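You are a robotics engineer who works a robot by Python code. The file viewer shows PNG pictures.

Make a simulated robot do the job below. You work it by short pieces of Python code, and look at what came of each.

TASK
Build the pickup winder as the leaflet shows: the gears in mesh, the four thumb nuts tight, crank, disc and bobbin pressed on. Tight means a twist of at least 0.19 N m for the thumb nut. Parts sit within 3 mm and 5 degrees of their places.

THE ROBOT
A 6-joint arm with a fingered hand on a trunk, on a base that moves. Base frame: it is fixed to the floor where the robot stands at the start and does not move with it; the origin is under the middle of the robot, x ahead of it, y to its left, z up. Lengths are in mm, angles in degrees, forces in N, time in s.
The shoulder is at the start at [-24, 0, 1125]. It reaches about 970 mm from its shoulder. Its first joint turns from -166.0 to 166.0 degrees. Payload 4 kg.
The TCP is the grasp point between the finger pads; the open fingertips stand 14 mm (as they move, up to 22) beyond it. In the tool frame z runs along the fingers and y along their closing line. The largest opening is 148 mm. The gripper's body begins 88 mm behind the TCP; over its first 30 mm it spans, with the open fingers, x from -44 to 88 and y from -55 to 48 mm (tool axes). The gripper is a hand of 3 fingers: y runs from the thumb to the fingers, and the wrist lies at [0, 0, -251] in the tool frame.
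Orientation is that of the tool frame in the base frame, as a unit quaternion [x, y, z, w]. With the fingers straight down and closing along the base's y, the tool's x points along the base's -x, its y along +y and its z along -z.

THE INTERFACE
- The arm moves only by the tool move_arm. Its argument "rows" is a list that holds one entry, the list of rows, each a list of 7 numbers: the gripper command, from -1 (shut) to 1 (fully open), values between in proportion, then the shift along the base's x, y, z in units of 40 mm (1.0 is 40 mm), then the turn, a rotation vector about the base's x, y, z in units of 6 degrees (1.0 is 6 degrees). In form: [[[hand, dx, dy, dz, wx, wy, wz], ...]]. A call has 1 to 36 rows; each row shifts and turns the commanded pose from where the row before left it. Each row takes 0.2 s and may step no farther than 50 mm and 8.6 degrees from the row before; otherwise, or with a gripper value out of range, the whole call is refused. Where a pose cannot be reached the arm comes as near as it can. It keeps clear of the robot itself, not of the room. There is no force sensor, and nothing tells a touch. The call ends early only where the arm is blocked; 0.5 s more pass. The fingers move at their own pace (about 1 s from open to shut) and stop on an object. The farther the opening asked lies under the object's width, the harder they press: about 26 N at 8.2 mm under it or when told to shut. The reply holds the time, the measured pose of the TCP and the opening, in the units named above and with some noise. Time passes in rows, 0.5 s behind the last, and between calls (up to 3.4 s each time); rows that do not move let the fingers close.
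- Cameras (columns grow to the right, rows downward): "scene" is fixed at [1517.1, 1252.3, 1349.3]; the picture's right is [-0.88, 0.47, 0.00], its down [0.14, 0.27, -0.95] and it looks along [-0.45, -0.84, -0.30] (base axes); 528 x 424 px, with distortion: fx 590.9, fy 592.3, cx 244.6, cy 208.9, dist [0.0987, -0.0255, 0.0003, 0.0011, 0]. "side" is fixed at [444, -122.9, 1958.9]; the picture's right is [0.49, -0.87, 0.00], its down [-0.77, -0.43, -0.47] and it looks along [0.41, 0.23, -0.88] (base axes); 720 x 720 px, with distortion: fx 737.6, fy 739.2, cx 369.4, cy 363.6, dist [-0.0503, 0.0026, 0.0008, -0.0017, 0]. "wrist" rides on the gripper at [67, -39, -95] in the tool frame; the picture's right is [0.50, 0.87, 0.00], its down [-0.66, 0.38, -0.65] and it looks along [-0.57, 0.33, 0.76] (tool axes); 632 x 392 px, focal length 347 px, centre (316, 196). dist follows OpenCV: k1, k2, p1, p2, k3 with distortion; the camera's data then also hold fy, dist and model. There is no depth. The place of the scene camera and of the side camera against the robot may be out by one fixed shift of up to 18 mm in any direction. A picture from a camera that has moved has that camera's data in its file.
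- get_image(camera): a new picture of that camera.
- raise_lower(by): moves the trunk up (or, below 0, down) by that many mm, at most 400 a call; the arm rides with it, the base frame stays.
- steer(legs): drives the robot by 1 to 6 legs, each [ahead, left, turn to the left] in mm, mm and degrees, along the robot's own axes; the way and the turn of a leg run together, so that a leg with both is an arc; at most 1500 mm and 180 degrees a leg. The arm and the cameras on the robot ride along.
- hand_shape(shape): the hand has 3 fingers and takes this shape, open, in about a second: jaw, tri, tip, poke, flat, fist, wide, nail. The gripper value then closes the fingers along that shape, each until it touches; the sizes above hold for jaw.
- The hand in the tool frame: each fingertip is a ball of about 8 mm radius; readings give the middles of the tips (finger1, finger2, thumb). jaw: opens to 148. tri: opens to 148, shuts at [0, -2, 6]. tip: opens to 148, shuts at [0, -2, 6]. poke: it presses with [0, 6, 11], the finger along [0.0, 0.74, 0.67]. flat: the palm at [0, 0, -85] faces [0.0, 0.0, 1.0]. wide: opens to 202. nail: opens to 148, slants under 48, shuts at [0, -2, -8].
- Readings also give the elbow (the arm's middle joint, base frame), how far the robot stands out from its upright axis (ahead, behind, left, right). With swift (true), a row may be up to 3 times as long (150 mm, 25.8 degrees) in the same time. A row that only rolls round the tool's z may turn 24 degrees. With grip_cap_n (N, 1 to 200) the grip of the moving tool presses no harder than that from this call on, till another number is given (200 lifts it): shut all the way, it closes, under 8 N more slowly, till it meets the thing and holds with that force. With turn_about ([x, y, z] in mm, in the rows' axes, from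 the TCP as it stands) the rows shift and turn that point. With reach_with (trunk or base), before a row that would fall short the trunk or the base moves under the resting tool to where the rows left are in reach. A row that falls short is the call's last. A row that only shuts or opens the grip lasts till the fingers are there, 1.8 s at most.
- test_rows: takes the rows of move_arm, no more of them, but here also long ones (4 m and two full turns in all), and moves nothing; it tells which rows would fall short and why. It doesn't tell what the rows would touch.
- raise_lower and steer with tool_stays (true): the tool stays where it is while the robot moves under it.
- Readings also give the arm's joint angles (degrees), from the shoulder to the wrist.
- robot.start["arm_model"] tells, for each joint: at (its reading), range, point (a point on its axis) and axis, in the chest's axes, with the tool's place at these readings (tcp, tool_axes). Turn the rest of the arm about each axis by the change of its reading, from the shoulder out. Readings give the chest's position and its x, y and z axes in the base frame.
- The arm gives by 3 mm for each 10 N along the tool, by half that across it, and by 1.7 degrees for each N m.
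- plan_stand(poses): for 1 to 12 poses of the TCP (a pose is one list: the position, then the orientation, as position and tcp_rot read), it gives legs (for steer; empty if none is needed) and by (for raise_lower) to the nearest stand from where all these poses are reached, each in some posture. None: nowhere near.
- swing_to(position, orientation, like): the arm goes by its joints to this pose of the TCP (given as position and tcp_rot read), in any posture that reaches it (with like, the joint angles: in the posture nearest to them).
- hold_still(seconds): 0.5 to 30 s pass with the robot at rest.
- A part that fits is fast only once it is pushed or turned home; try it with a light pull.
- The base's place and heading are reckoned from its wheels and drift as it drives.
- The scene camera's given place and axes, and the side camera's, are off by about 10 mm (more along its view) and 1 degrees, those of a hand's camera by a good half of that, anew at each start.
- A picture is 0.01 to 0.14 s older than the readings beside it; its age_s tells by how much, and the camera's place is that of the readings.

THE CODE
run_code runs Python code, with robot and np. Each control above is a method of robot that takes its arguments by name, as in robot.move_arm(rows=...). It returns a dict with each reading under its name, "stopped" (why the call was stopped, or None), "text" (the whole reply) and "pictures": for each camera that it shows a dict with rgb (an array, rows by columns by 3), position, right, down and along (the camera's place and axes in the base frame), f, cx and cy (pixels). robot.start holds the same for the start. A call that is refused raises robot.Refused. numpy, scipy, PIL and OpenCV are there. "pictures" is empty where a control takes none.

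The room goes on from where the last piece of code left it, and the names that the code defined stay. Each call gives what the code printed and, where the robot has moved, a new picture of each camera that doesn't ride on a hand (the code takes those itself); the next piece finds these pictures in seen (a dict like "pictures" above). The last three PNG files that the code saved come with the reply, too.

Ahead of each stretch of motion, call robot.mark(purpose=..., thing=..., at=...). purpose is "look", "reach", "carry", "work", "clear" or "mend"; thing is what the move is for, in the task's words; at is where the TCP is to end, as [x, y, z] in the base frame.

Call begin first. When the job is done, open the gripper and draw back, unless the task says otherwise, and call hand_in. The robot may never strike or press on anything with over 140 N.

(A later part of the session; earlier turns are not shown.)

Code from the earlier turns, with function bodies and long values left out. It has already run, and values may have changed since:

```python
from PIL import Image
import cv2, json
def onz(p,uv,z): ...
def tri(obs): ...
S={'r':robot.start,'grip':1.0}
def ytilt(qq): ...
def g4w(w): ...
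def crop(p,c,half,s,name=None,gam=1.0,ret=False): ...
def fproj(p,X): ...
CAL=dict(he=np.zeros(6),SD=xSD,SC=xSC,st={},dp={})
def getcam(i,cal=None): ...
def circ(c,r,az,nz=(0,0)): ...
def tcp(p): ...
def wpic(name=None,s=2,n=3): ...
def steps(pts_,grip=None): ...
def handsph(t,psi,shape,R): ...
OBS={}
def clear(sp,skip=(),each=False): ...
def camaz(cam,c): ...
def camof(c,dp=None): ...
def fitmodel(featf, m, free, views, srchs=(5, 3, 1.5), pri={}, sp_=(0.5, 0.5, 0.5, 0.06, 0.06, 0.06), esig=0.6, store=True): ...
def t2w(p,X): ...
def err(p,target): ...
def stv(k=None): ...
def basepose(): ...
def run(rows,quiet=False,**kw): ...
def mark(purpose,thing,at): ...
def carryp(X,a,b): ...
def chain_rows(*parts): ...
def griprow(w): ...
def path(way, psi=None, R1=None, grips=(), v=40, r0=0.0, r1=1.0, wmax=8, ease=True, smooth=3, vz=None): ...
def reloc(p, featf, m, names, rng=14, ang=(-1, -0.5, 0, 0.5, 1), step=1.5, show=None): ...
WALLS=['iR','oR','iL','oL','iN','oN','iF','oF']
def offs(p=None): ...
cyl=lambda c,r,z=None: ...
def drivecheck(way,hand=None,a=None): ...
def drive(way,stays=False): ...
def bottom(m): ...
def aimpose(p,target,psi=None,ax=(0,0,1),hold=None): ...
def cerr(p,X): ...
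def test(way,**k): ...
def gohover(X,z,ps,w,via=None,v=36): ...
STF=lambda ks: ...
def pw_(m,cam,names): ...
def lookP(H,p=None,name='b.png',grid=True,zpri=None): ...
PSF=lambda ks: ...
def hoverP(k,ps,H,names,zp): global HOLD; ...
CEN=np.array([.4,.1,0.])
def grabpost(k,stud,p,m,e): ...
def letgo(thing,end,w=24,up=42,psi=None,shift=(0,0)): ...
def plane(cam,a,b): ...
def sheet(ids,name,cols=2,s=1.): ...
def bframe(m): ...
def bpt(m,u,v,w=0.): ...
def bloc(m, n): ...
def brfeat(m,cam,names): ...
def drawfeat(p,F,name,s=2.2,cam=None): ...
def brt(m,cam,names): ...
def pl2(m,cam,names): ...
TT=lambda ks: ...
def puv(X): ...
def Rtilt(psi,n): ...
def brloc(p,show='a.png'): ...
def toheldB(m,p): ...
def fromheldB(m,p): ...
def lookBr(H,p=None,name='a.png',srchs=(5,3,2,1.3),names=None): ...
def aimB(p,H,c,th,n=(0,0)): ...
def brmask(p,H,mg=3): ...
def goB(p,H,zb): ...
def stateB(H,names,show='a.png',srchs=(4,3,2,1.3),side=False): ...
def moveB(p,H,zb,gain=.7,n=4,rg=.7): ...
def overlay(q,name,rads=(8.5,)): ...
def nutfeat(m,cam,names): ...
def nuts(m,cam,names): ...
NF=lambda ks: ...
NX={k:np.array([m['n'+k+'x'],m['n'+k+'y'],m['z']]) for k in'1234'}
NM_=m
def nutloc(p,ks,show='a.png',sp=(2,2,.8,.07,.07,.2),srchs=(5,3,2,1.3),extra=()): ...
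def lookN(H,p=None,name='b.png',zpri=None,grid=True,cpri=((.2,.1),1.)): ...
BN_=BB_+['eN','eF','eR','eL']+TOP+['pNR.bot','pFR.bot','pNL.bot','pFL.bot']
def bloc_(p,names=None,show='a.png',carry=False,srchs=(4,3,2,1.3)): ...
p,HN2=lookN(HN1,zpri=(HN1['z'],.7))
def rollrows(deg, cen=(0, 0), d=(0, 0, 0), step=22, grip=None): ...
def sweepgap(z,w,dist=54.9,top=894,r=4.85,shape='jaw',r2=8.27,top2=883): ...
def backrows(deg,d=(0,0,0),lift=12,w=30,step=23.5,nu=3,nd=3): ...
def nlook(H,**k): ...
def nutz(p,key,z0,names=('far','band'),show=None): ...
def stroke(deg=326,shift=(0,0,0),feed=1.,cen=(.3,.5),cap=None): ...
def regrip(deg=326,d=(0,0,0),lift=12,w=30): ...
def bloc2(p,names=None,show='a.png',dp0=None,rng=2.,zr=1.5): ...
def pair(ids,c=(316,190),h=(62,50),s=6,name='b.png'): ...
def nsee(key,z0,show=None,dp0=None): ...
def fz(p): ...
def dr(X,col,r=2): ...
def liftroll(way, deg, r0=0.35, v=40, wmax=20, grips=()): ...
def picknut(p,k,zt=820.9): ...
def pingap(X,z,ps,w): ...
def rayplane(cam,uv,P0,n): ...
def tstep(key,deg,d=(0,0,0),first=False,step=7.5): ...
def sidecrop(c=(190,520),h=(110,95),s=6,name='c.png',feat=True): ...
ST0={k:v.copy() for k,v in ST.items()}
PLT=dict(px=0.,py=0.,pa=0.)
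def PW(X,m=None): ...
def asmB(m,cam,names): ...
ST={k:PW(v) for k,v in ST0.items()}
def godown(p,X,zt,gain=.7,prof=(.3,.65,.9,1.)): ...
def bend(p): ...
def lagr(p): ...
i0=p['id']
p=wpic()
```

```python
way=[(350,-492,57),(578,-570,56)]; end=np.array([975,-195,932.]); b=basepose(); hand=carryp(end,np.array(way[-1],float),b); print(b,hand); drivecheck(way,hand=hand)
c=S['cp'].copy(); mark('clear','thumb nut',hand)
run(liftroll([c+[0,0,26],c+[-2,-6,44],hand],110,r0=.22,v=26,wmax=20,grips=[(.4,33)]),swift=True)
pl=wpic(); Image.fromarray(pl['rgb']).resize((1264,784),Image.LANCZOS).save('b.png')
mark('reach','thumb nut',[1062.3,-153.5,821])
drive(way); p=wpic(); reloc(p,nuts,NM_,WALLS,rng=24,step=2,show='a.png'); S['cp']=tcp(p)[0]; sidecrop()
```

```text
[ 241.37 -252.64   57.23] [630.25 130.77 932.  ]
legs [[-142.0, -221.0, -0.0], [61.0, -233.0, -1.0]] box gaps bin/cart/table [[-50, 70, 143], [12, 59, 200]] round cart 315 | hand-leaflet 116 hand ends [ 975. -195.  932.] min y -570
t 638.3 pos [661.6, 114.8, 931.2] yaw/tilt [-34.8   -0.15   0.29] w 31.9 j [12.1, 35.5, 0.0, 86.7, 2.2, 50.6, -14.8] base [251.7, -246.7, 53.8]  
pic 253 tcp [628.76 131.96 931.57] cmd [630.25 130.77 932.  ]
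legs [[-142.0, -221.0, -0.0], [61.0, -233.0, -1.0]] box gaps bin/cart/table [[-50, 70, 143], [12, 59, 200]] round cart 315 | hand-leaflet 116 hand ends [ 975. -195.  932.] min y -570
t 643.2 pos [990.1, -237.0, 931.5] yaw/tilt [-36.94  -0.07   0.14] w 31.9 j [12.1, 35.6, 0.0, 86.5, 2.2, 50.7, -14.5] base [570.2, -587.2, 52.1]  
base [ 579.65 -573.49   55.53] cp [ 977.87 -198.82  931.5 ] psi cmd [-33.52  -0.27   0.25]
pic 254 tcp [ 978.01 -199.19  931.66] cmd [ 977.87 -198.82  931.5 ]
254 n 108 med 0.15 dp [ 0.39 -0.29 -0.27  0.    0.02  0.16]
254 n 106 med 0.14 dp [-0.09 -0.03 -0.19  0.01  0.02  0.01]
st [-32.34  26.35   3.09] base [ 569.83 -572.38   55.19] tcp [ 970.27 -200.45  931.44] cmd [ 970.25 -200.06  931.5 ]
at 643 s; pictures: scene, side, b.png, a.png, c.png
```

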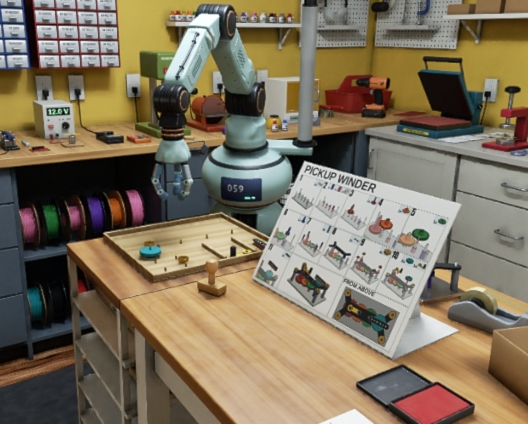

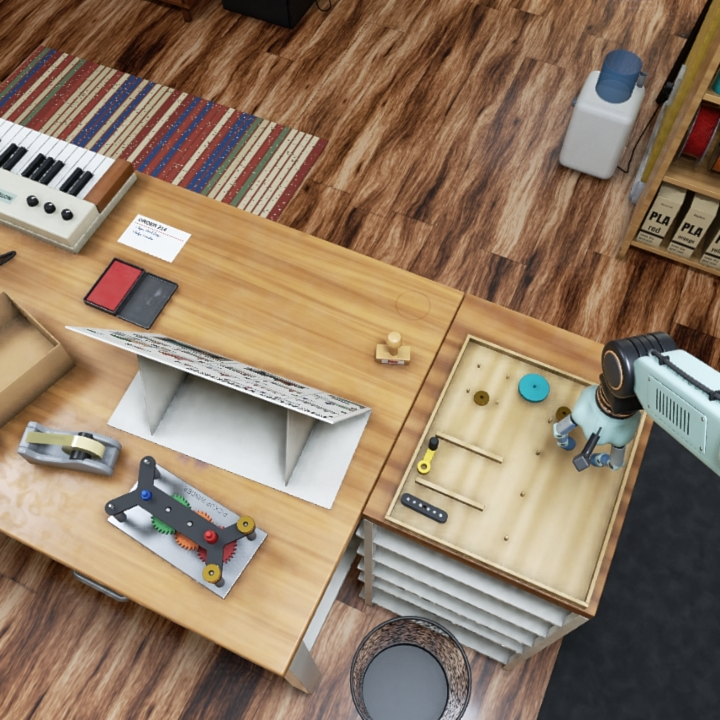

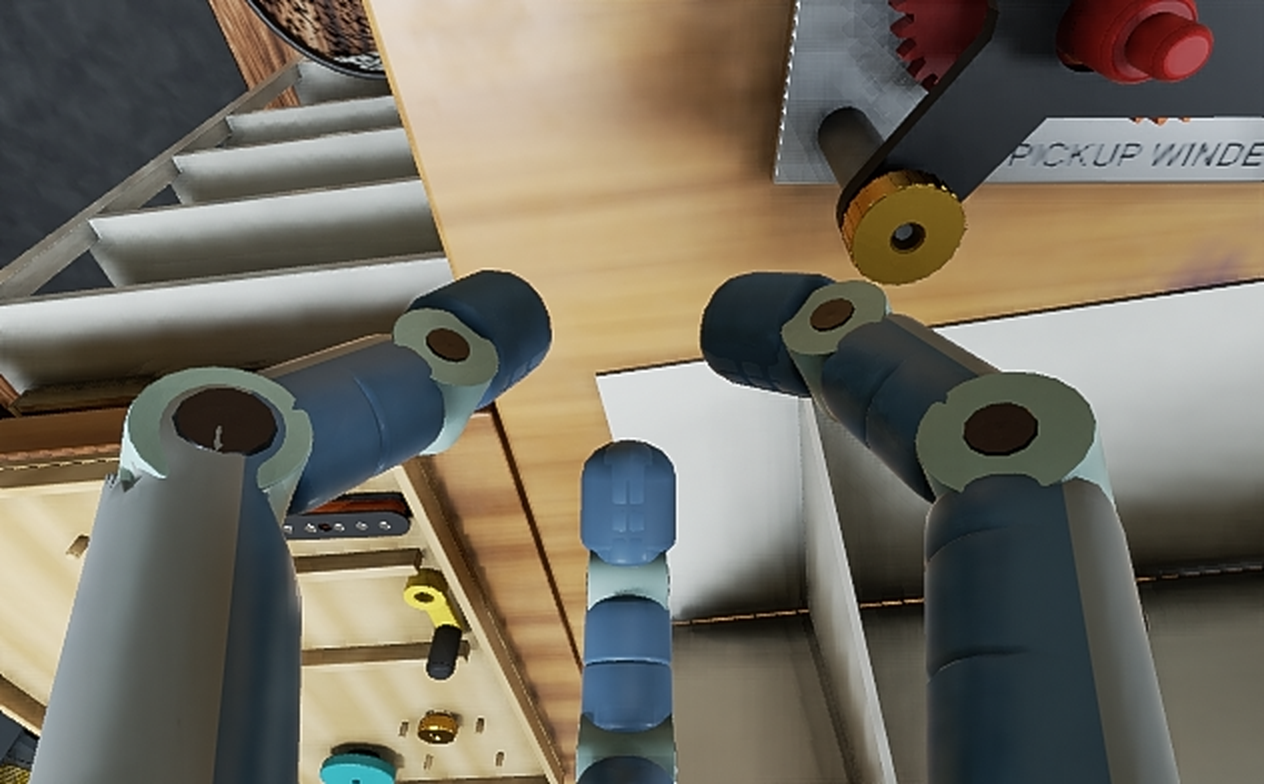

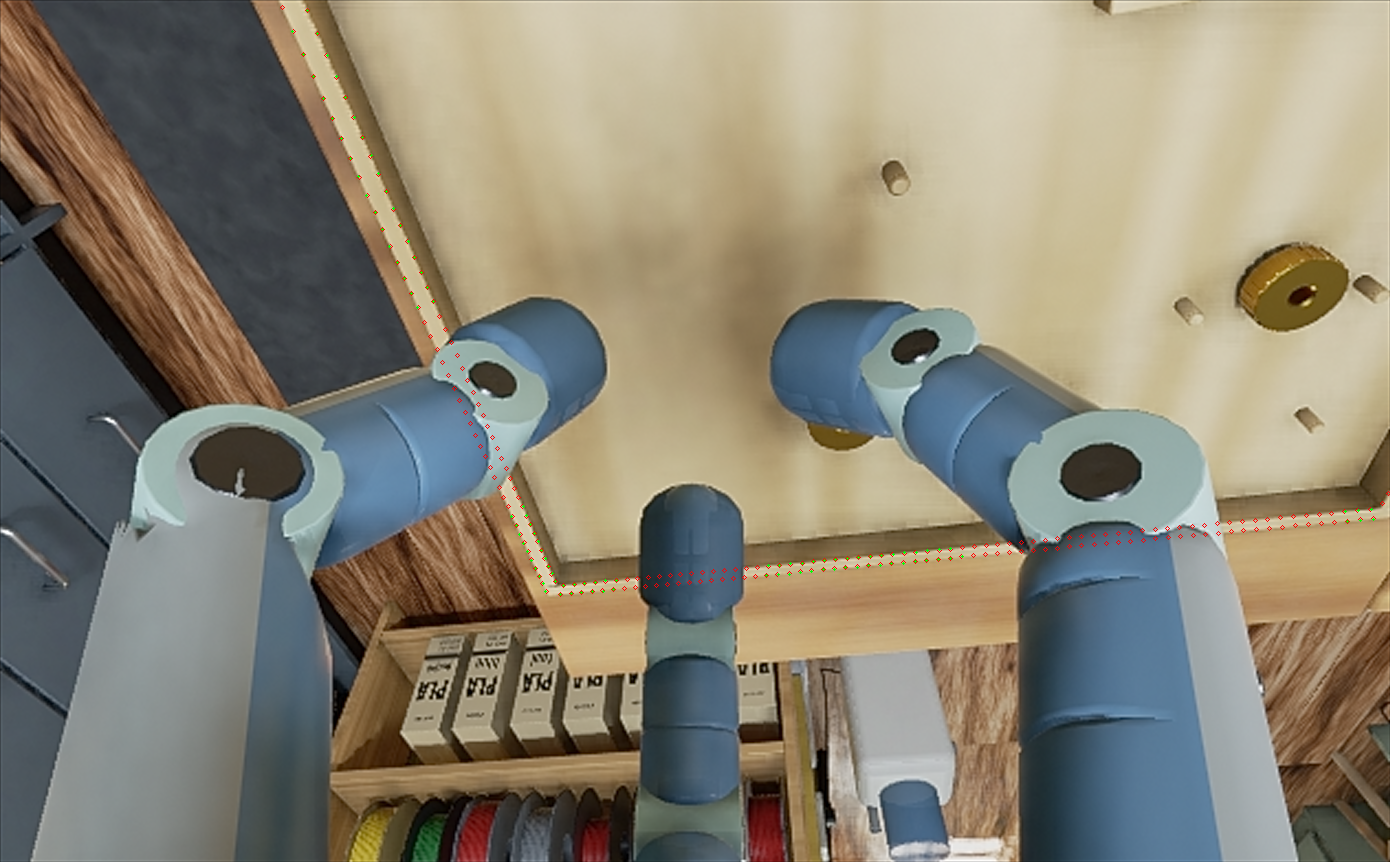

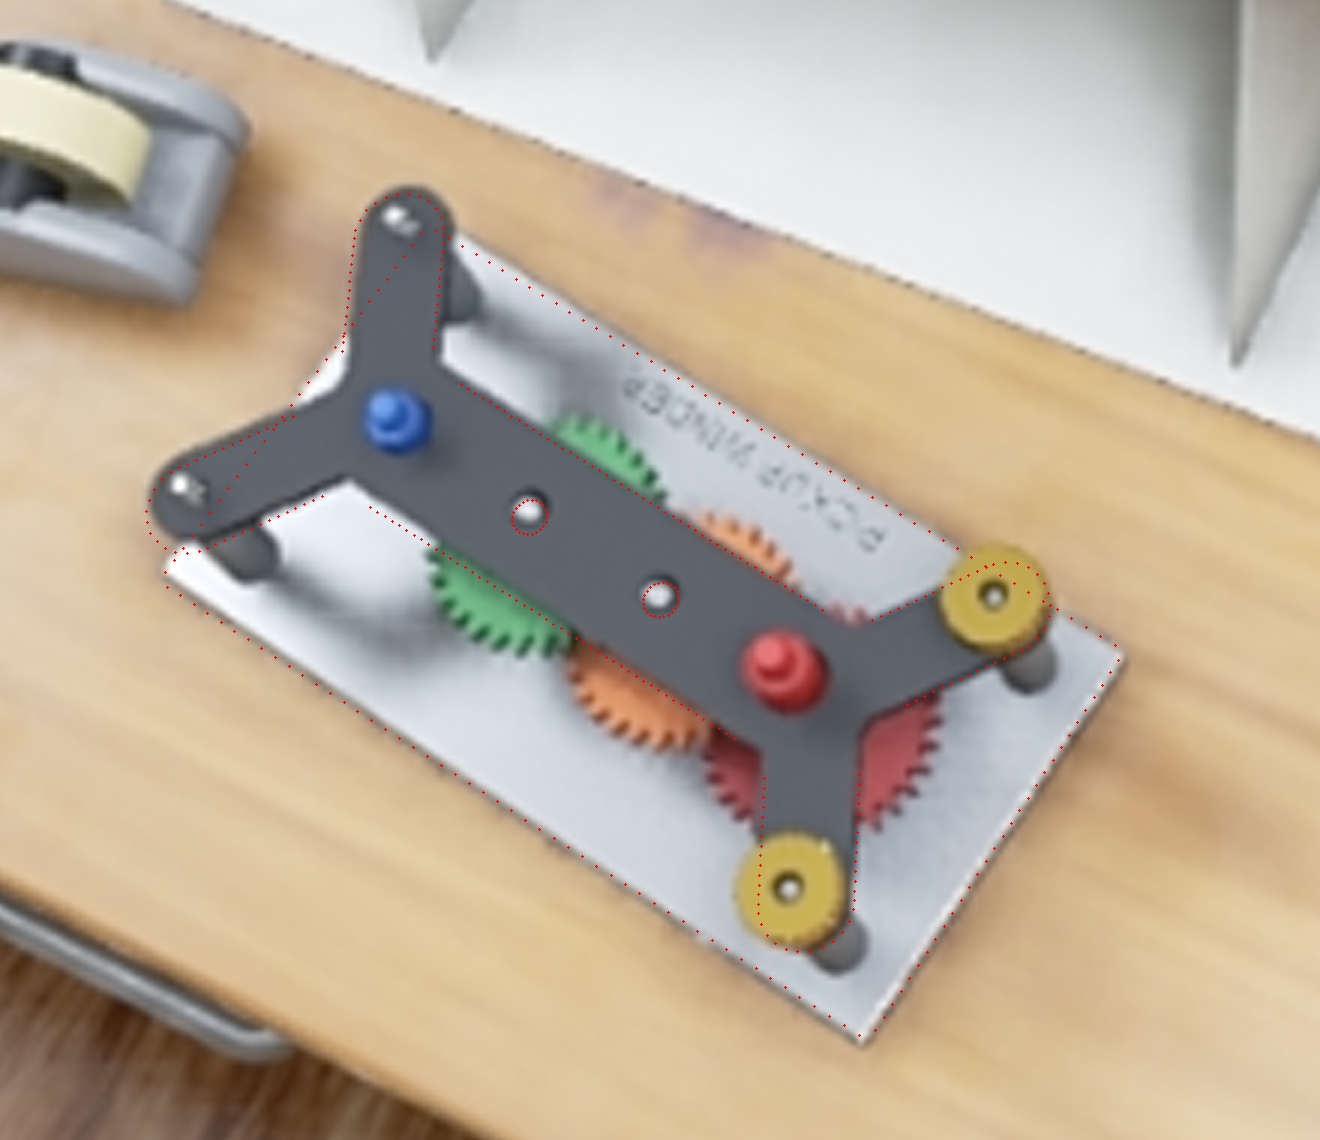

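```python
PLT.update(px=-11.7,py=2.0,pa=-6.05); ST={k:PW(v) for k,v in ST0.items()}; print(ST)
print(OBS['teal'])
X=np.array([1078.5,-89.3,822.]); ims=[]
for i in (127,128,149,158,222,223,224):
    cam=camof(i); uv=fproj(cam,X); d=np.linalg.norm(X-cam['position']); h=int(38*347/d); im=crop(cam,uv,(h,h),200/h,gam=.7,ret=True)[0]; im=cv2.resize(im,(400,400)); cv2.putText(im,str(i),(5,20),0,.7,(255,0,0),2); ims.append(im)
ims.append(np.zeros_like(ims[0])); Image.fromarray(np.vstack([np.hstack(ims[:4]),np.hstack(ims[4:])])).save('a.png')
```

```text
{'NR': array([536.64, 199.32, 876.19]), 'FR': array([622.31, 197.1 , 876.19]), 'NL': array([541.7 , 394.66, 876.19]), 'FL': array([627.37, 392.44, 876.19])}
[(array([1078.46,  -89.3 ]), array([1078.46,  -89.3 ]), 27.5, 822, 822), (array([1078.46,  -89.3 ]), array([1078.46,  -89.3 ]), 2.2, np.float64(830.1007901229567), np.float64(830.1007901229567))]
(obs)
at 643 s; pictures: a.png
```

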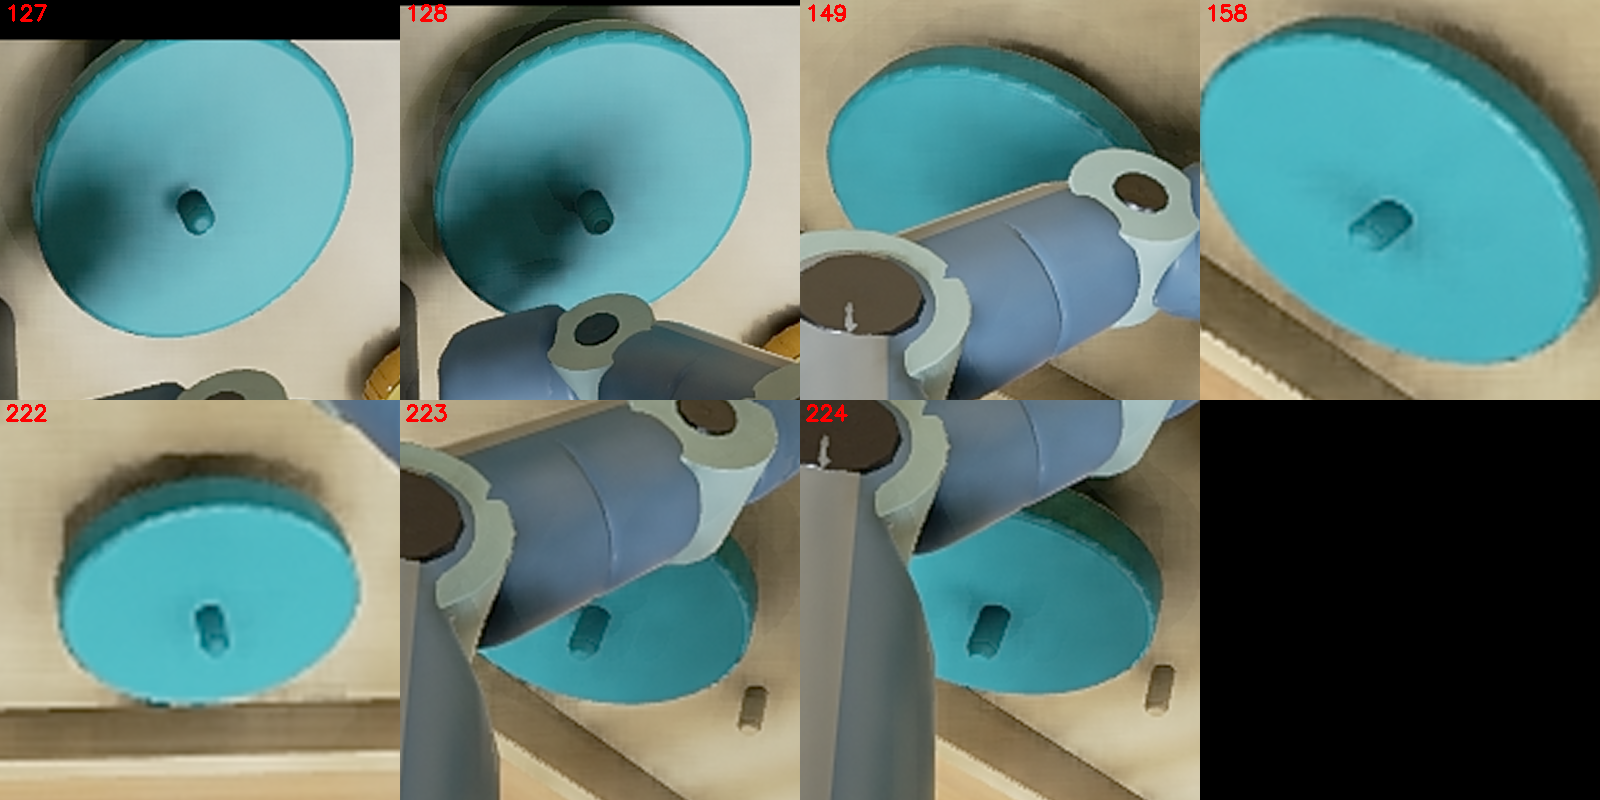

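```python
def discfeat(m,cam,names):
    c=np.array([m['x'],m['y'],m['z']]); az,d=camaz(cam,c); F={}; nz=(m.get('tx',0),m.get('ty',0)); ax=np.array([-nz[0],-nz[1],1.]); A=lambda c,r,a:(circ(c,r,az+a,nz),circ(c,r,az+a+1,nz))
    o=np.degrees(np.arccos(min(m['r']/d,.99))) if d>m['r'] else 0
    for n in names:
        if n=='d.far': F[n]=A(c-ax*m['ch'],m['r'],np.linspace(o+12,348-o,40))
        if n=='d.face': F[n]=A(c,m['r']-m['ch'],np.linspace(-60,60,16))
        if n=='d.band' and o>20: F[n]=A(c-ax*m['hb'],m['r'],np.linspace(-o+12,o-12,20))
        if n=='d.pfoot': F[n]=A(c,m['rp'],np.linspace(-70,70,7))
        if n=='d.ptop': F[n]=A(c+ax*(m['hp']-.4),m['rp']-.4,np.linspace(120,240,7))
        if n=='d.pside':
            op=np.degrees(np.arccos(m['rp']/max(d,3*m['rp']))); P_=np.vstack([circ(c+ax*h,m['rp'],np.array([az+op,az-op]),nz) for h in np.linspace(1,m['hp']-2,5)]); F[n]=(P_,P_+ax*.5)
    return F
DN=['d.far','d.face','d.band','d.pfoot','d.ptop','d.pside']
DISC=dict(x=1078.5,y=-89.3,z=822.,r=27.5,ch=.9,hb=7.,rp=2.5,hp=8.5)
sv={i:CAL['dp'].get(i,np.zeros(6)).copy() for i in (127,128,149,158,222,223,224)}
DISC,ED,dps=fitmodel(discfeat,DISC,['x','y','z','r','hb','rp','hp','ch'],{i:DN for i in sv},srchs=(6,4,2.5,1.5),sp_=(.5,.5,.4,.05,.05,.08),pri=dict(ch=.3,rp=1),store=False); print({k:round(float(v),2) for k,v in DISC.items()})
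ims=[]
for i in sv:
    cam=camof(i,dps[i]); uv=fproj(cam,X); d=np.linalg.norm(X-cam['position']); h=int(42*347/d); im,M=crop(cam,uv,(h,h),200/h,gam=.7,ret=True)
    for P_,_ in discfeat(DISC,cam,DN).values():
        for a in fproj(cam,P_)@M[:,:2].T+M[:,2]: cv2.circle(im,(int(a[0]),int(a[1])),1,(255,0,0),-1)
    ims.append(cv2.resize(im,(400,400)))
ims.append(np.zeros_like(ims[0])); Image.fromarray(np.vstack([np.hstack(ims[:4]),np.hstack(ims[4:])])).save('a.png')
PG1,res=tri([(getcam(223),(415/2.2,281/2.2)),(getcam(224),(381/2.2,345/2.2)),(getcam(222),(745/2.2,458/2.2))]); print(PG1,res, onz(getcam(223),(415/2.2,281/2.2),817))
OBS['teal']=[cyl(np.array([DISC['x'],DISC['y'],DISC['z']]),DISC['r']),cyl(np.array([DISC['x'],DISC['y'],DISC['z']+DISC['hp']]),2.6)]
OBS['pegs']=[cyl(np.array([a,b_,817.]),3.3) for a,b_ in [tuple(PG1[:2]),(1078,16),(1082.7,-38.6),(1023.4,11),(1029,-43.7),(897,-151),(973,-146),(1086,-214),(1047,-252)]]
for k in ('nut1','nut2'): OBS.pop(k,None)
SK=[k for k in OBS if k not in('teal','pegs','wallF','wallL','wallR','wallN','nut4')]
for ps in range(-45,110,5): print(ps,{k:float(v) for k,v in list(clear(handsph([*NX['3'][:2],820.8],ps,'jaw',24.3),SK,each=True).items())[:2]})
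```

```text
127 n 77 med 0.14 dp [-0.15  0.62  0.13  0.02  0.01 -0.02]
128 n 76 med 0.17 dp [-0.46  0.06  0.11  0.    0.01  0.  ]
149 n 28 med 0.15 dp [-0.87 -0.09 -0.43 -0.    0.03  0.  ]
158 n 98 med 0.21 dp [ 0.8   0.29  0.64  0.01 -0.06  0.03]
222 n 99 med 0.20 dp [0.06 0.2  0.03 0.01 0.   0.02]
223 n 25 med 0.14 dp [ 0.2  -0.71 -0.38 -0.03  0.01 -0.04]
224 n 35 med 0.28 dp [ 0.37 -0.41 -0.11 -0.01  0.   -0.04]
{'x': 1080.42, 'y': -88.07, 'z': 822.84, 'r': 26.87, 'ch': 0.14, 'hb': 7.14, 'rp': 2.42, 'hp': 9.26}
[1040.48 -137.32  816.31] [0.7, 0.3, 0.8] [1040.42 -136.87  817.  ]
-45 {'pegs': 4.7, 'teal': 5.0}
-40 {'pegs': 2.4, 'teal': 7.6}
-35 {'pegs': 0.1, 'teal': 10.3}
-30 {'pegs': -2.2, 'teal': 13.2}
-25 {'pegs': -4.5, 'teal': 16.2}
-20 {'pegs': -6.9, 'teal': 19.3}
-15 {'pegs': -9.2, 'teal': 21.7}
-10 {'pegs': -10.1, 'teal': 18.7}
-5 {'pegs': -10.1, 'teal': 15.7}
0 {'pegs': -10.1, 'teal': 12.7}
5 {'pegs': -7.8, 'teal': 9.8}
10 {'pegs': -5.5, 'teal': 7.1}
15 {'pegs': -3.1, 'teal': 4.5}
20 {'pegs': -0.8, 'teal': 2.2}
25 {'teal': 0.2, 'pegs': 1.5}
30 {'teal': -1.4, 'pegs': 3.8}
35 {'teal': -2.6, 'pegs': 6.0}
40 {'teal': -3.3, 'pegs': 8.2}
45 {'teal': -3.5, 'pegs': 10.4}
50 {'teal': -3.2, 'pegs': 12.5}
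55 {'teal': -2.4, 'pegs': 13.4}
60 {'teal': -1.2, 'pegs': 11.3}
65 {'teal': 0.5, 'pegs': 9.1}
70 {'teal': 2.6, 'pegs': 6.9}
75 {'pegs': 4.7, 'teal': 5.0}
80 {'pegs': 2.4, 'teal': 7.6}
85 {'pegs': 0.1, 'teal': 10.3}
90 {'pegs': -2.2, 'teal': 13.2}
95 {'pegs': -4.5, 'teal': 16.2}
100 {'pegs': -6.9, 'teal': 19.3}
105 {'pegs': -9.2, 'teal': 21.8}
at 643 s; pictures: a.png
```

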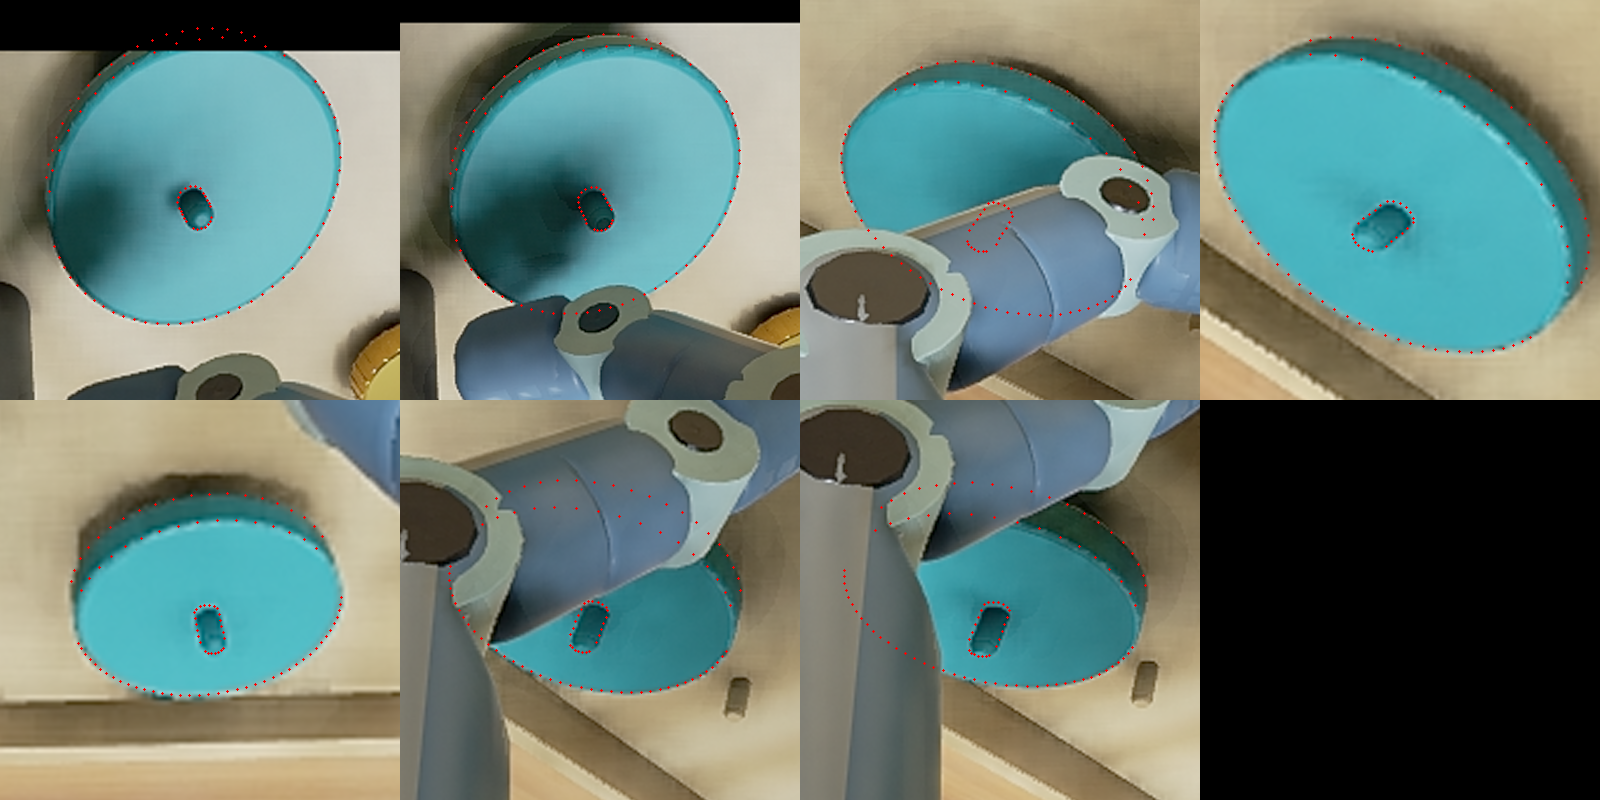

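```python
test([[NX['3'][0],NX['3'][1],820]],psi=75)
gohover(NX['3'],841,75,32.)
p=wpic(); nutloc(p,'34'); e=cerr(p,NX['3'])
```

```text
every row is in reach
fingertips at the last pose, as now bent (base frame): [[1067.0, -211.0, 814.0], [1080.0, -171.0, 814.0], [1109.0, -203.0, 814.0]]
t 647.5 pos [1084.8, -197.6, 841.3] yaw/tilt [71.61 -0.2   0.28] w 33.8 j [14.4, 58.9, 0.0, 55.4, 2.3, 58.6, -125.2] base [570.5, -587.3, 52.1]  
pic 255 tcp [1062.18 -155.72  840.88] cmd [1062.33 -153.9   841.  ]
255 n 135 med 0.29 dp [ 1.35 -1.2  -0.53  0.01  0.02 -0.03]
tcp [1063.61 -156.82  840.38] off [ 1.28 -2.92 -0.62] psi 74.77
centre error [-1.28  2.92]
at 647 s; pictures: scene, side, a.png
```

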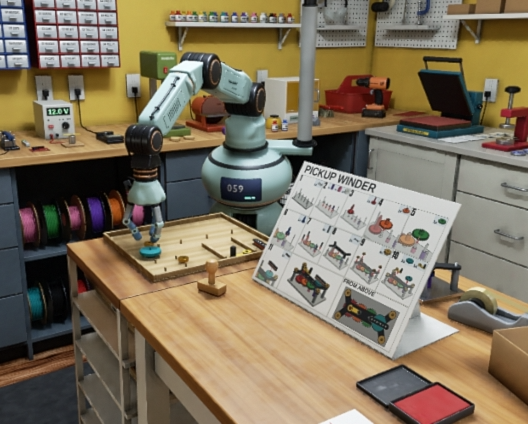

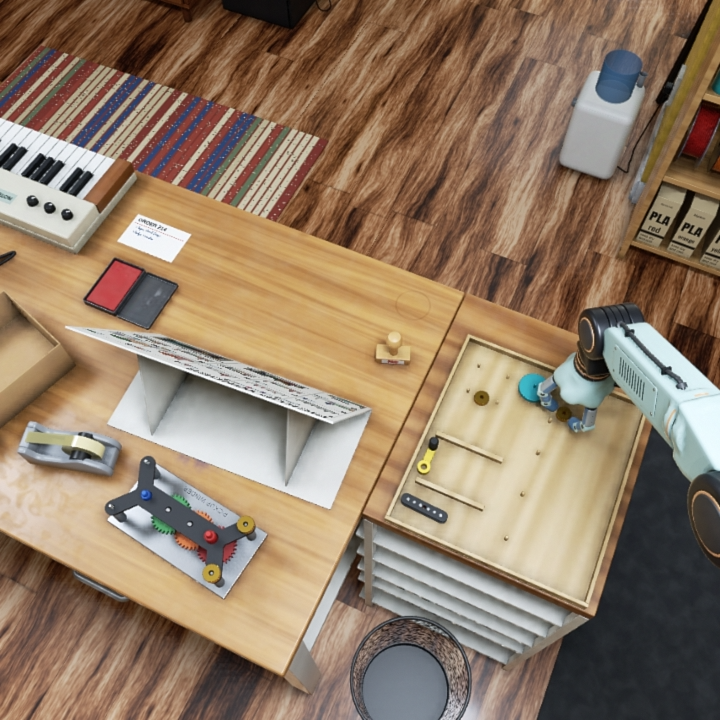

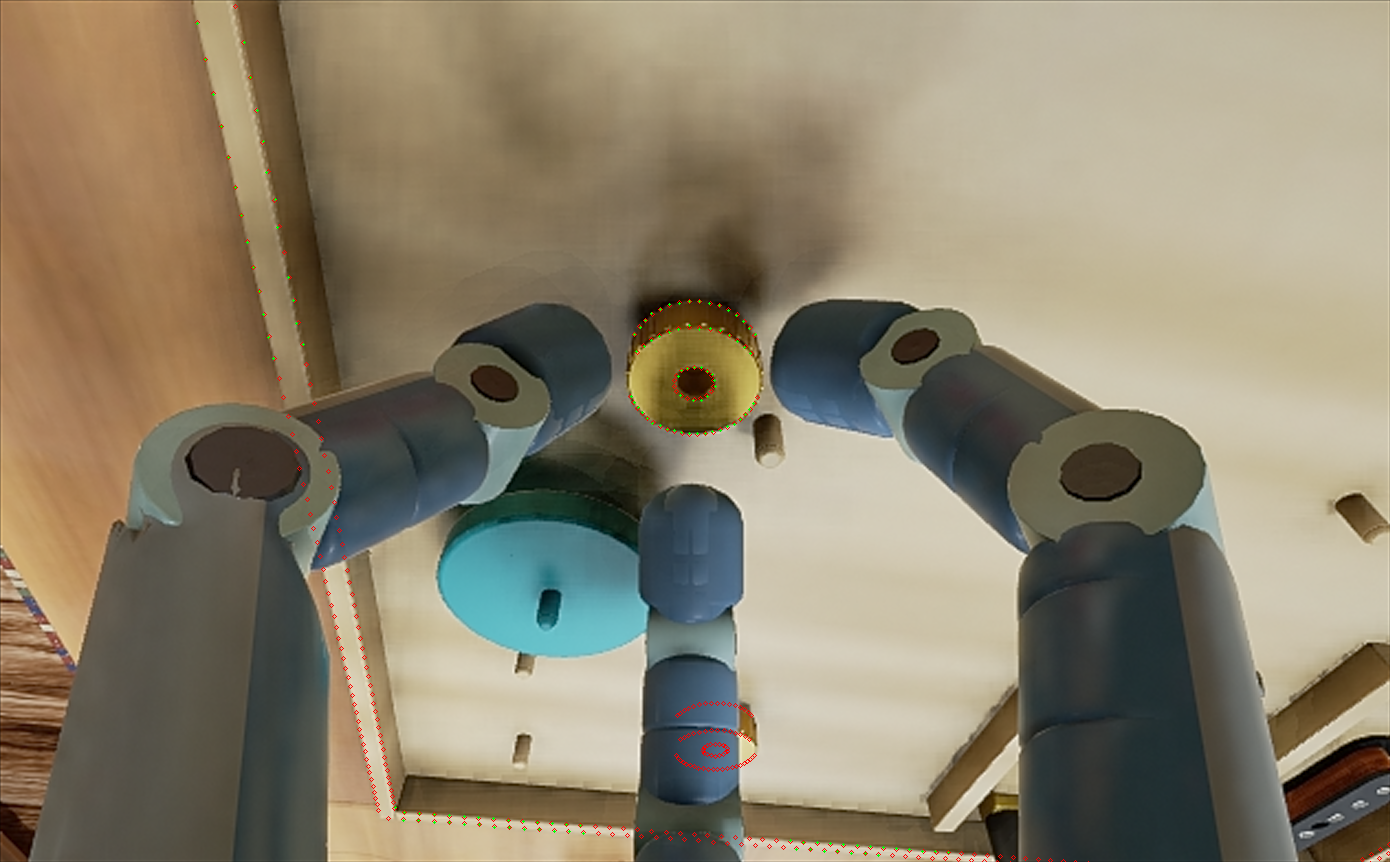

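```python
godown(p,NX['3'],820.9,gain=.75,prof=(.15,.45,.75,.93,1.))
p=wpic(); nutloc(p,'3'); e=cerr(p,NX['3'])
```

```text
t 648.7 pos [1084.6, -194.4, 821.7] yaw/tilt [71.61 -0.04  0.25] w 33.8 j [14.2, 61.2, 0.0, 54.0, 2.3, 57.6, -125.0] base [570.5, -587.3, 52.1]  
pic 256 tcp [1062.47 -152.34  821.34] cmd [1061.37 -151.71  821.52]
256 n 70 med 0.33 dp [ 1.27 -1.42 -0.53 -0.    0.01  0.01]
tcp [1063.79 -153.7   820.8 ] off [ 2.41 -1.98 -0.73] psi 74.77
centre error [-1.45 -0.21]
at 649 s; pictures: scene, side, a.png
```

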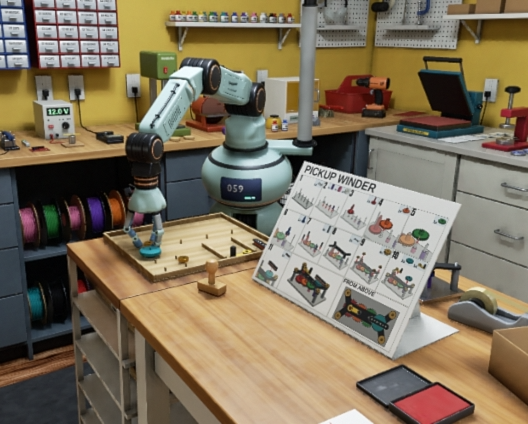

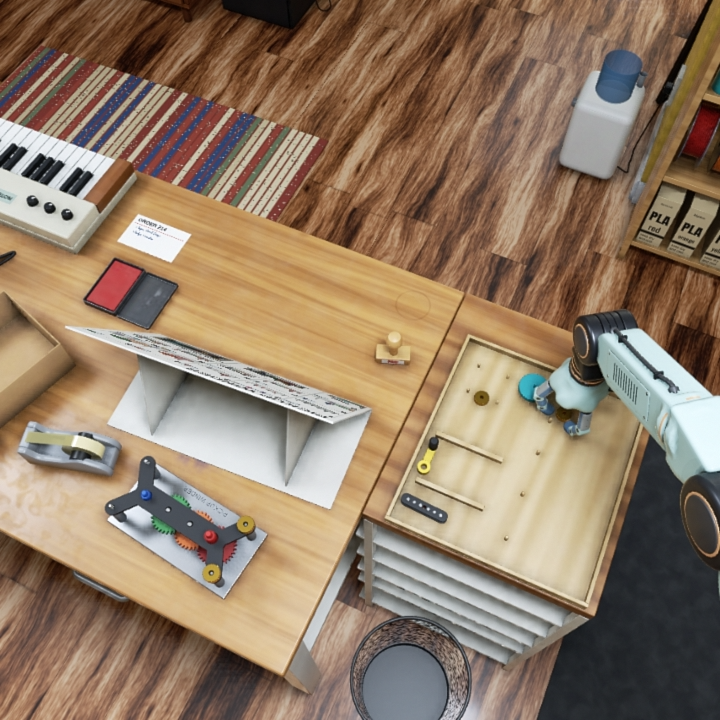

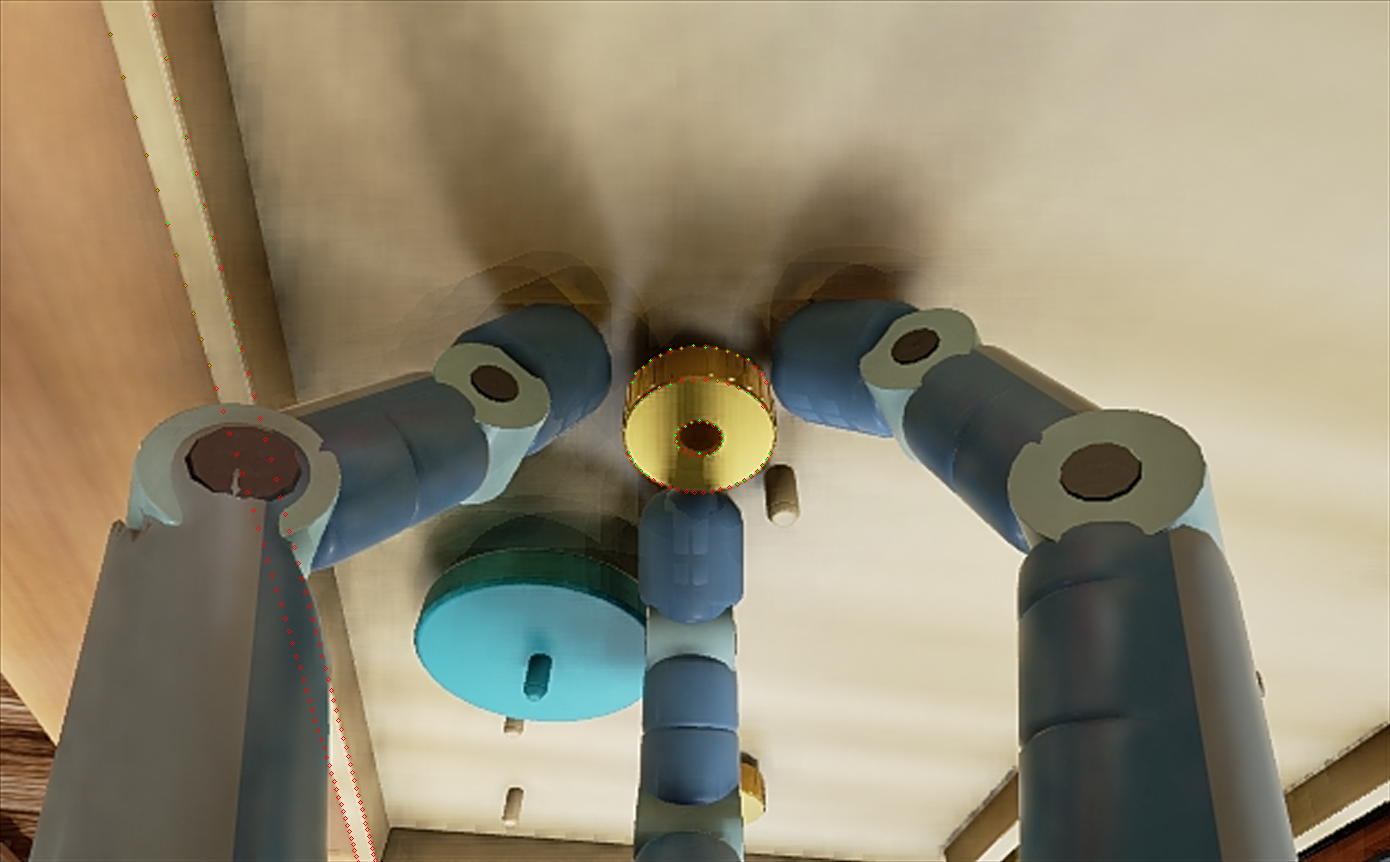

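```python
run(griprow(None),grip_cap_n=12)
wayB=[(345,-490,57),(197,-137,56)]; endB=np.array([521,357,925.]); b=basepose(); hand=carryp(endB,np.array(wayB[-1],float),b); print(hand); drivecheck(wayB,hand=hand)
mark('carry','thumb nut',[541.7,394.7,886])
c=S['cp'].copy()
run(chain_rows(lambda:steps([c+[0,0,5],c+[0,0,13]]),lambda:path([c+[0,0,55],hand],psi=100,v=38,r0=.15)))
p,Hn=lookN(dict(HN2,x=0.5,y=.8,z=-1.6,tx=0,ty=0),zpri=(-1.7,.4))
ok=abs(Hn['z']+1.7)<1.5 and np.hypot(Hn['tx'],Hn['ty'])<.1 and 17<S['r']['width']<27; print(ok)
if ok:
    drive(wayB); p=wpic(); reloc(p,asmB,{},BN_,rng=24,step=2,show='a.png'); S['cp']=tcp(p)[0]
    p,Hn=lookN(Hn,p,grid=False,zpri=(-1.6,.3)); HOLD=bottom(Hn)
```

```text
t 649.9 pos [1084.5, -194.4, 821.7] yaw/tilt [71.61 -0.04  0.25] w 21.9 j [14.2, 61.2, 0.0, 54.1, 2.3, 57.6, -125.0] base [570.6, -587.3, 52.1]  
[901.2 -83.1 925. ]
legs [[-57.0, 233.0, 2.0], [213.0, 318.0, -1.0]] box gaps bin/cart/table [[23, 73, 210], [-69, 75, 55]] round cart 333 | hand-leaflet 137 hand ends [521. 357. 925.] min y -572
t 652.4 pos [927.6, -115.8, 924.3] yaw/tilt [96.97 -0.02  0.32] w 23.1 j [-0.7, 42.3, 0.0, 74.2, 0.1, 56.1, -134.3] base [570.5, -587.3, 52.1]  
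pic 257 tcp [900.68 -82.38 924.06] cmd [901.2 -83.1 925. ]
held {'x': 1.156, 'y': 0.33, 'z': -1.742, 'tx': -0.013, 'ty': -0.014} n 55 med 0.23
bottom [  1.     0.16 -14.43] lean [-0.65  0.58] psi 100.08 [[15.7, 9.3, 6.0], [-16.2, 9.1, 6.0], [0.3, -16.9, 4.7]]
True
legs [[-57.0, 233.0, 2.0], [213.0, 318.0, -1.0]] box gaps bin/cart/table [[23, 73, 210], [-69, 75, 55]] round cart 334 | hand-leaflet 137 hand ends [521. 357. 925.] min y -572
t 658.2 pos [590.1, 331.8, 926.0] yaw/tilt [96.97 -0.02  0.32] w 23.1 j [-0.7, 42.3, 0.0, 74.2, 0.1, 56.1, -134.3] base [229.2, -140.7, 52.2]  
base [ 205.27 -144.9    55.29] cp [540.19 346.36 926.  ] psi cmd [100.06  -0.    -0.  ]
pic 258 tcp [539.84 345.45 924.45] cmd [540.19 346.36 926.  ]
258 n 213 med 0.25 dp [-0.17 -0.04  0.43  0.02  0.05 -0.4 ]
258 n 204 med 0.24 dp [ 0.03 -0.04  0.46  0.03  0.06  0.01]
st [-28.07  26.82   3.19] base [ 209.84 -145.41   55.39] tcp [543.49 345.52 924.99] cmd [543.9  346.43 926.  ]
held {'x': 0.92, 'y': -0.174, 'z': -1.599, 'tx': 0.001, 'ty': 0.011} n 49 med 0.17
bottom [  0.93  -0.04 -14.29] lean [0.9 0.1] psi 100.16 [[15.5, 8.2, 6.2], [-15.6, 9.6, 5.2], [0.3, -16.9, 4.7]]
at 658 s; pictures: scene, side, a.png, b.png
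```

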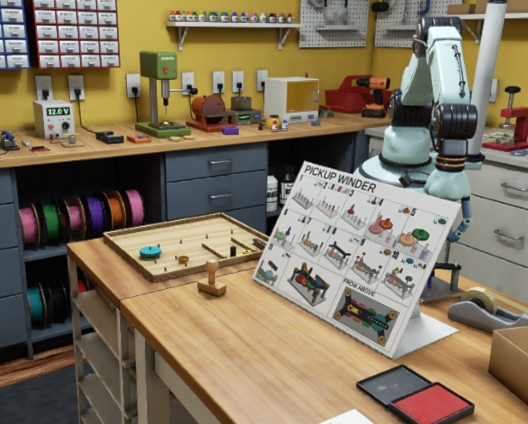

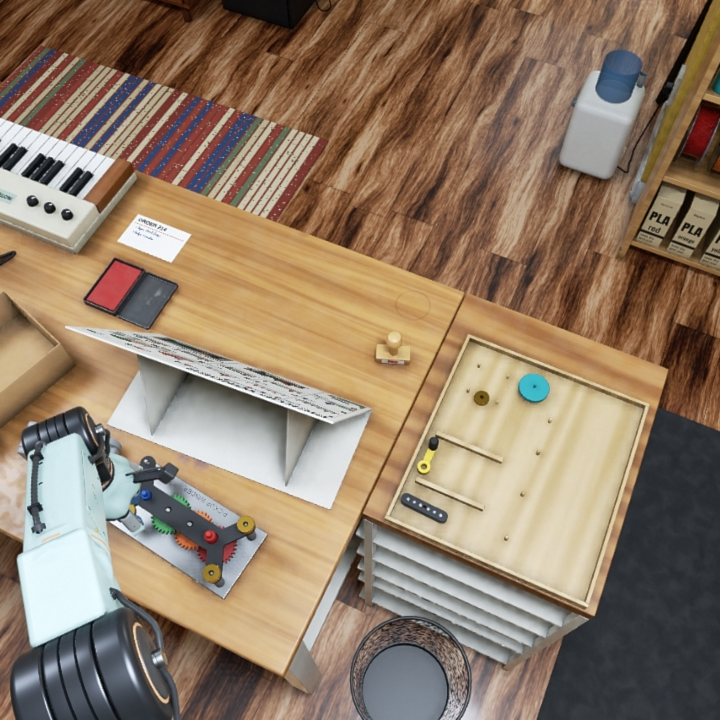

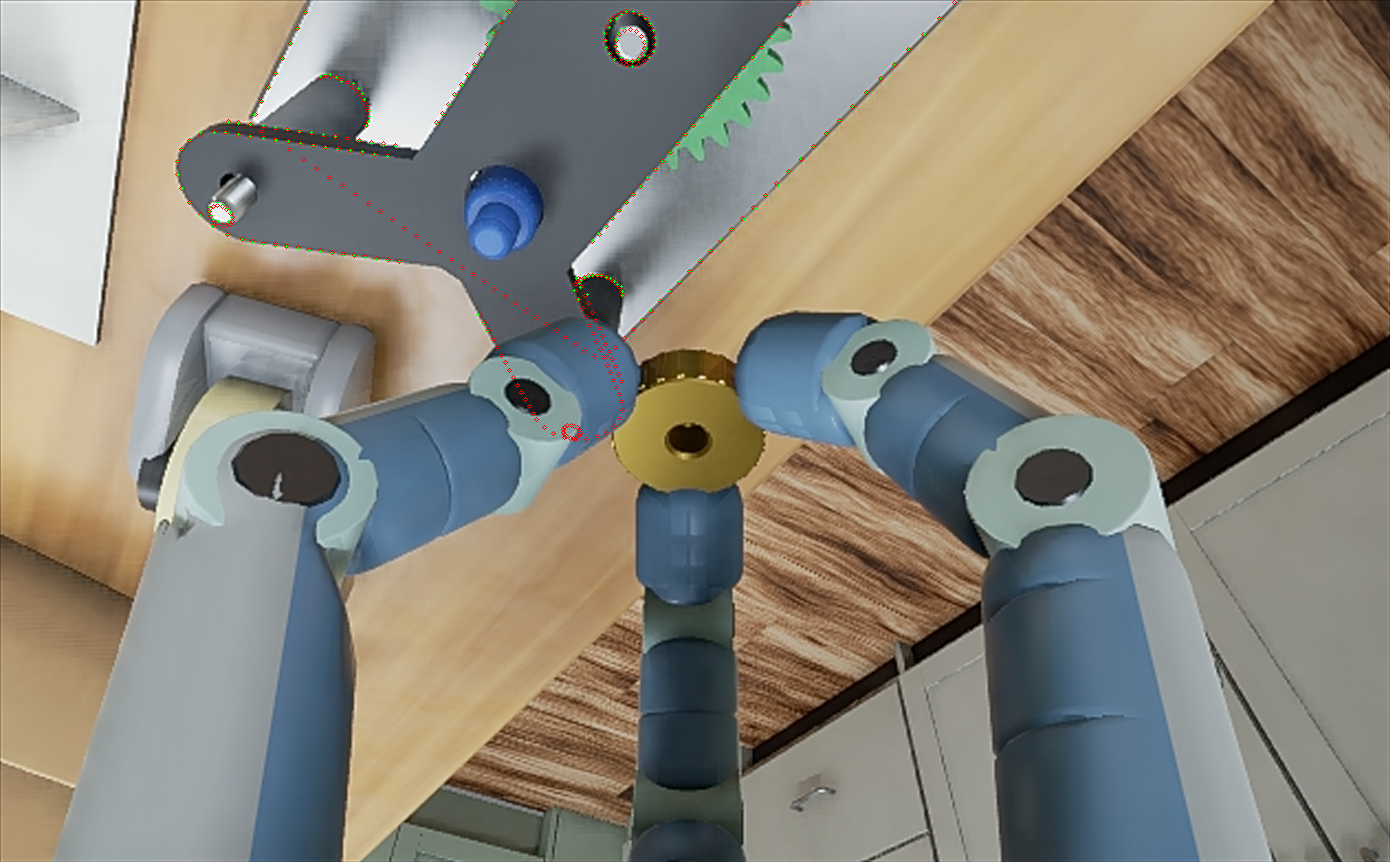

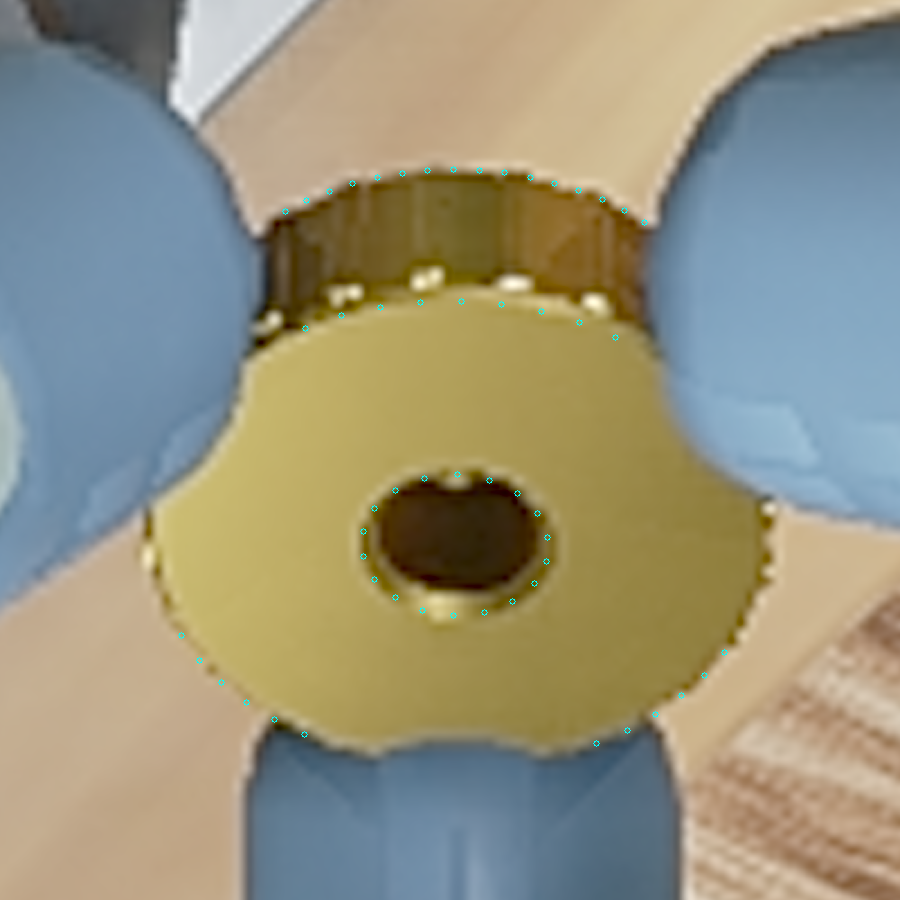

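```python
def overstud(p,key,psi,H):
    global HOLD
    HOLD=np.array([H['x'],H['y'],H['z']-H['H']]); T,R1=aimpose(p,ST[key]+[0,0,6],psi=psi); d=(S['cp']-T)[:2]; d=d/np.linalg.norm(d)*11
    run(path([T+[d[0],d[1],25],T+[0,0,10],T],R1=R1,v=22,r1=.8))
    p=wpic(); bloc2(p,dp0=np.zeros(6),rng=3); p,H=lookN(H,p,grid=False,zpri=(-1.6,.3)); HOLD=np.array([H['x']+4*H['tx'],H['y']+4*H['ty'],H['z']-H['H']]); err(p,ST[key]); return p,H
p,Hn=overstud(p,'NL',134,Hn)
```

```text
t 659.9 pos [592.5, 379.5, 896.1] yaw/tilt [130.56   0.26   0.01] w 23.1 j [-3.1, 51.0, 0.0, 61.8, -0.3, 59.4, -165.3] base [229.2, -140.5, 52.2]  
pic 259 tcp [543.28 393.4  895.53] cmd [542.21 393.88 896.48]
259 n 109 med 0.15 dp [ 0.37  1.21  1.28  0.01 -0.03  0.11]
held {'x': 0.72, 'y': -0.085, 'z': -1.607, 'tx': -0.014, 'ty': -0.004} n 38 med 0.17
bottom [  0.55  -0.14 -14.3 ] lean [-0.74  0.13] psi 133.9 [[15.5, 8.2, 6.2], [-15.6, 9.6, 5.2], [0.3, -16.9, 4.7]]
tcp [543.58 394.49 896.77] to go [-1.49 -0.45 -6.29]
at 660 s; pictures: scene, side, a.png, b.png
```

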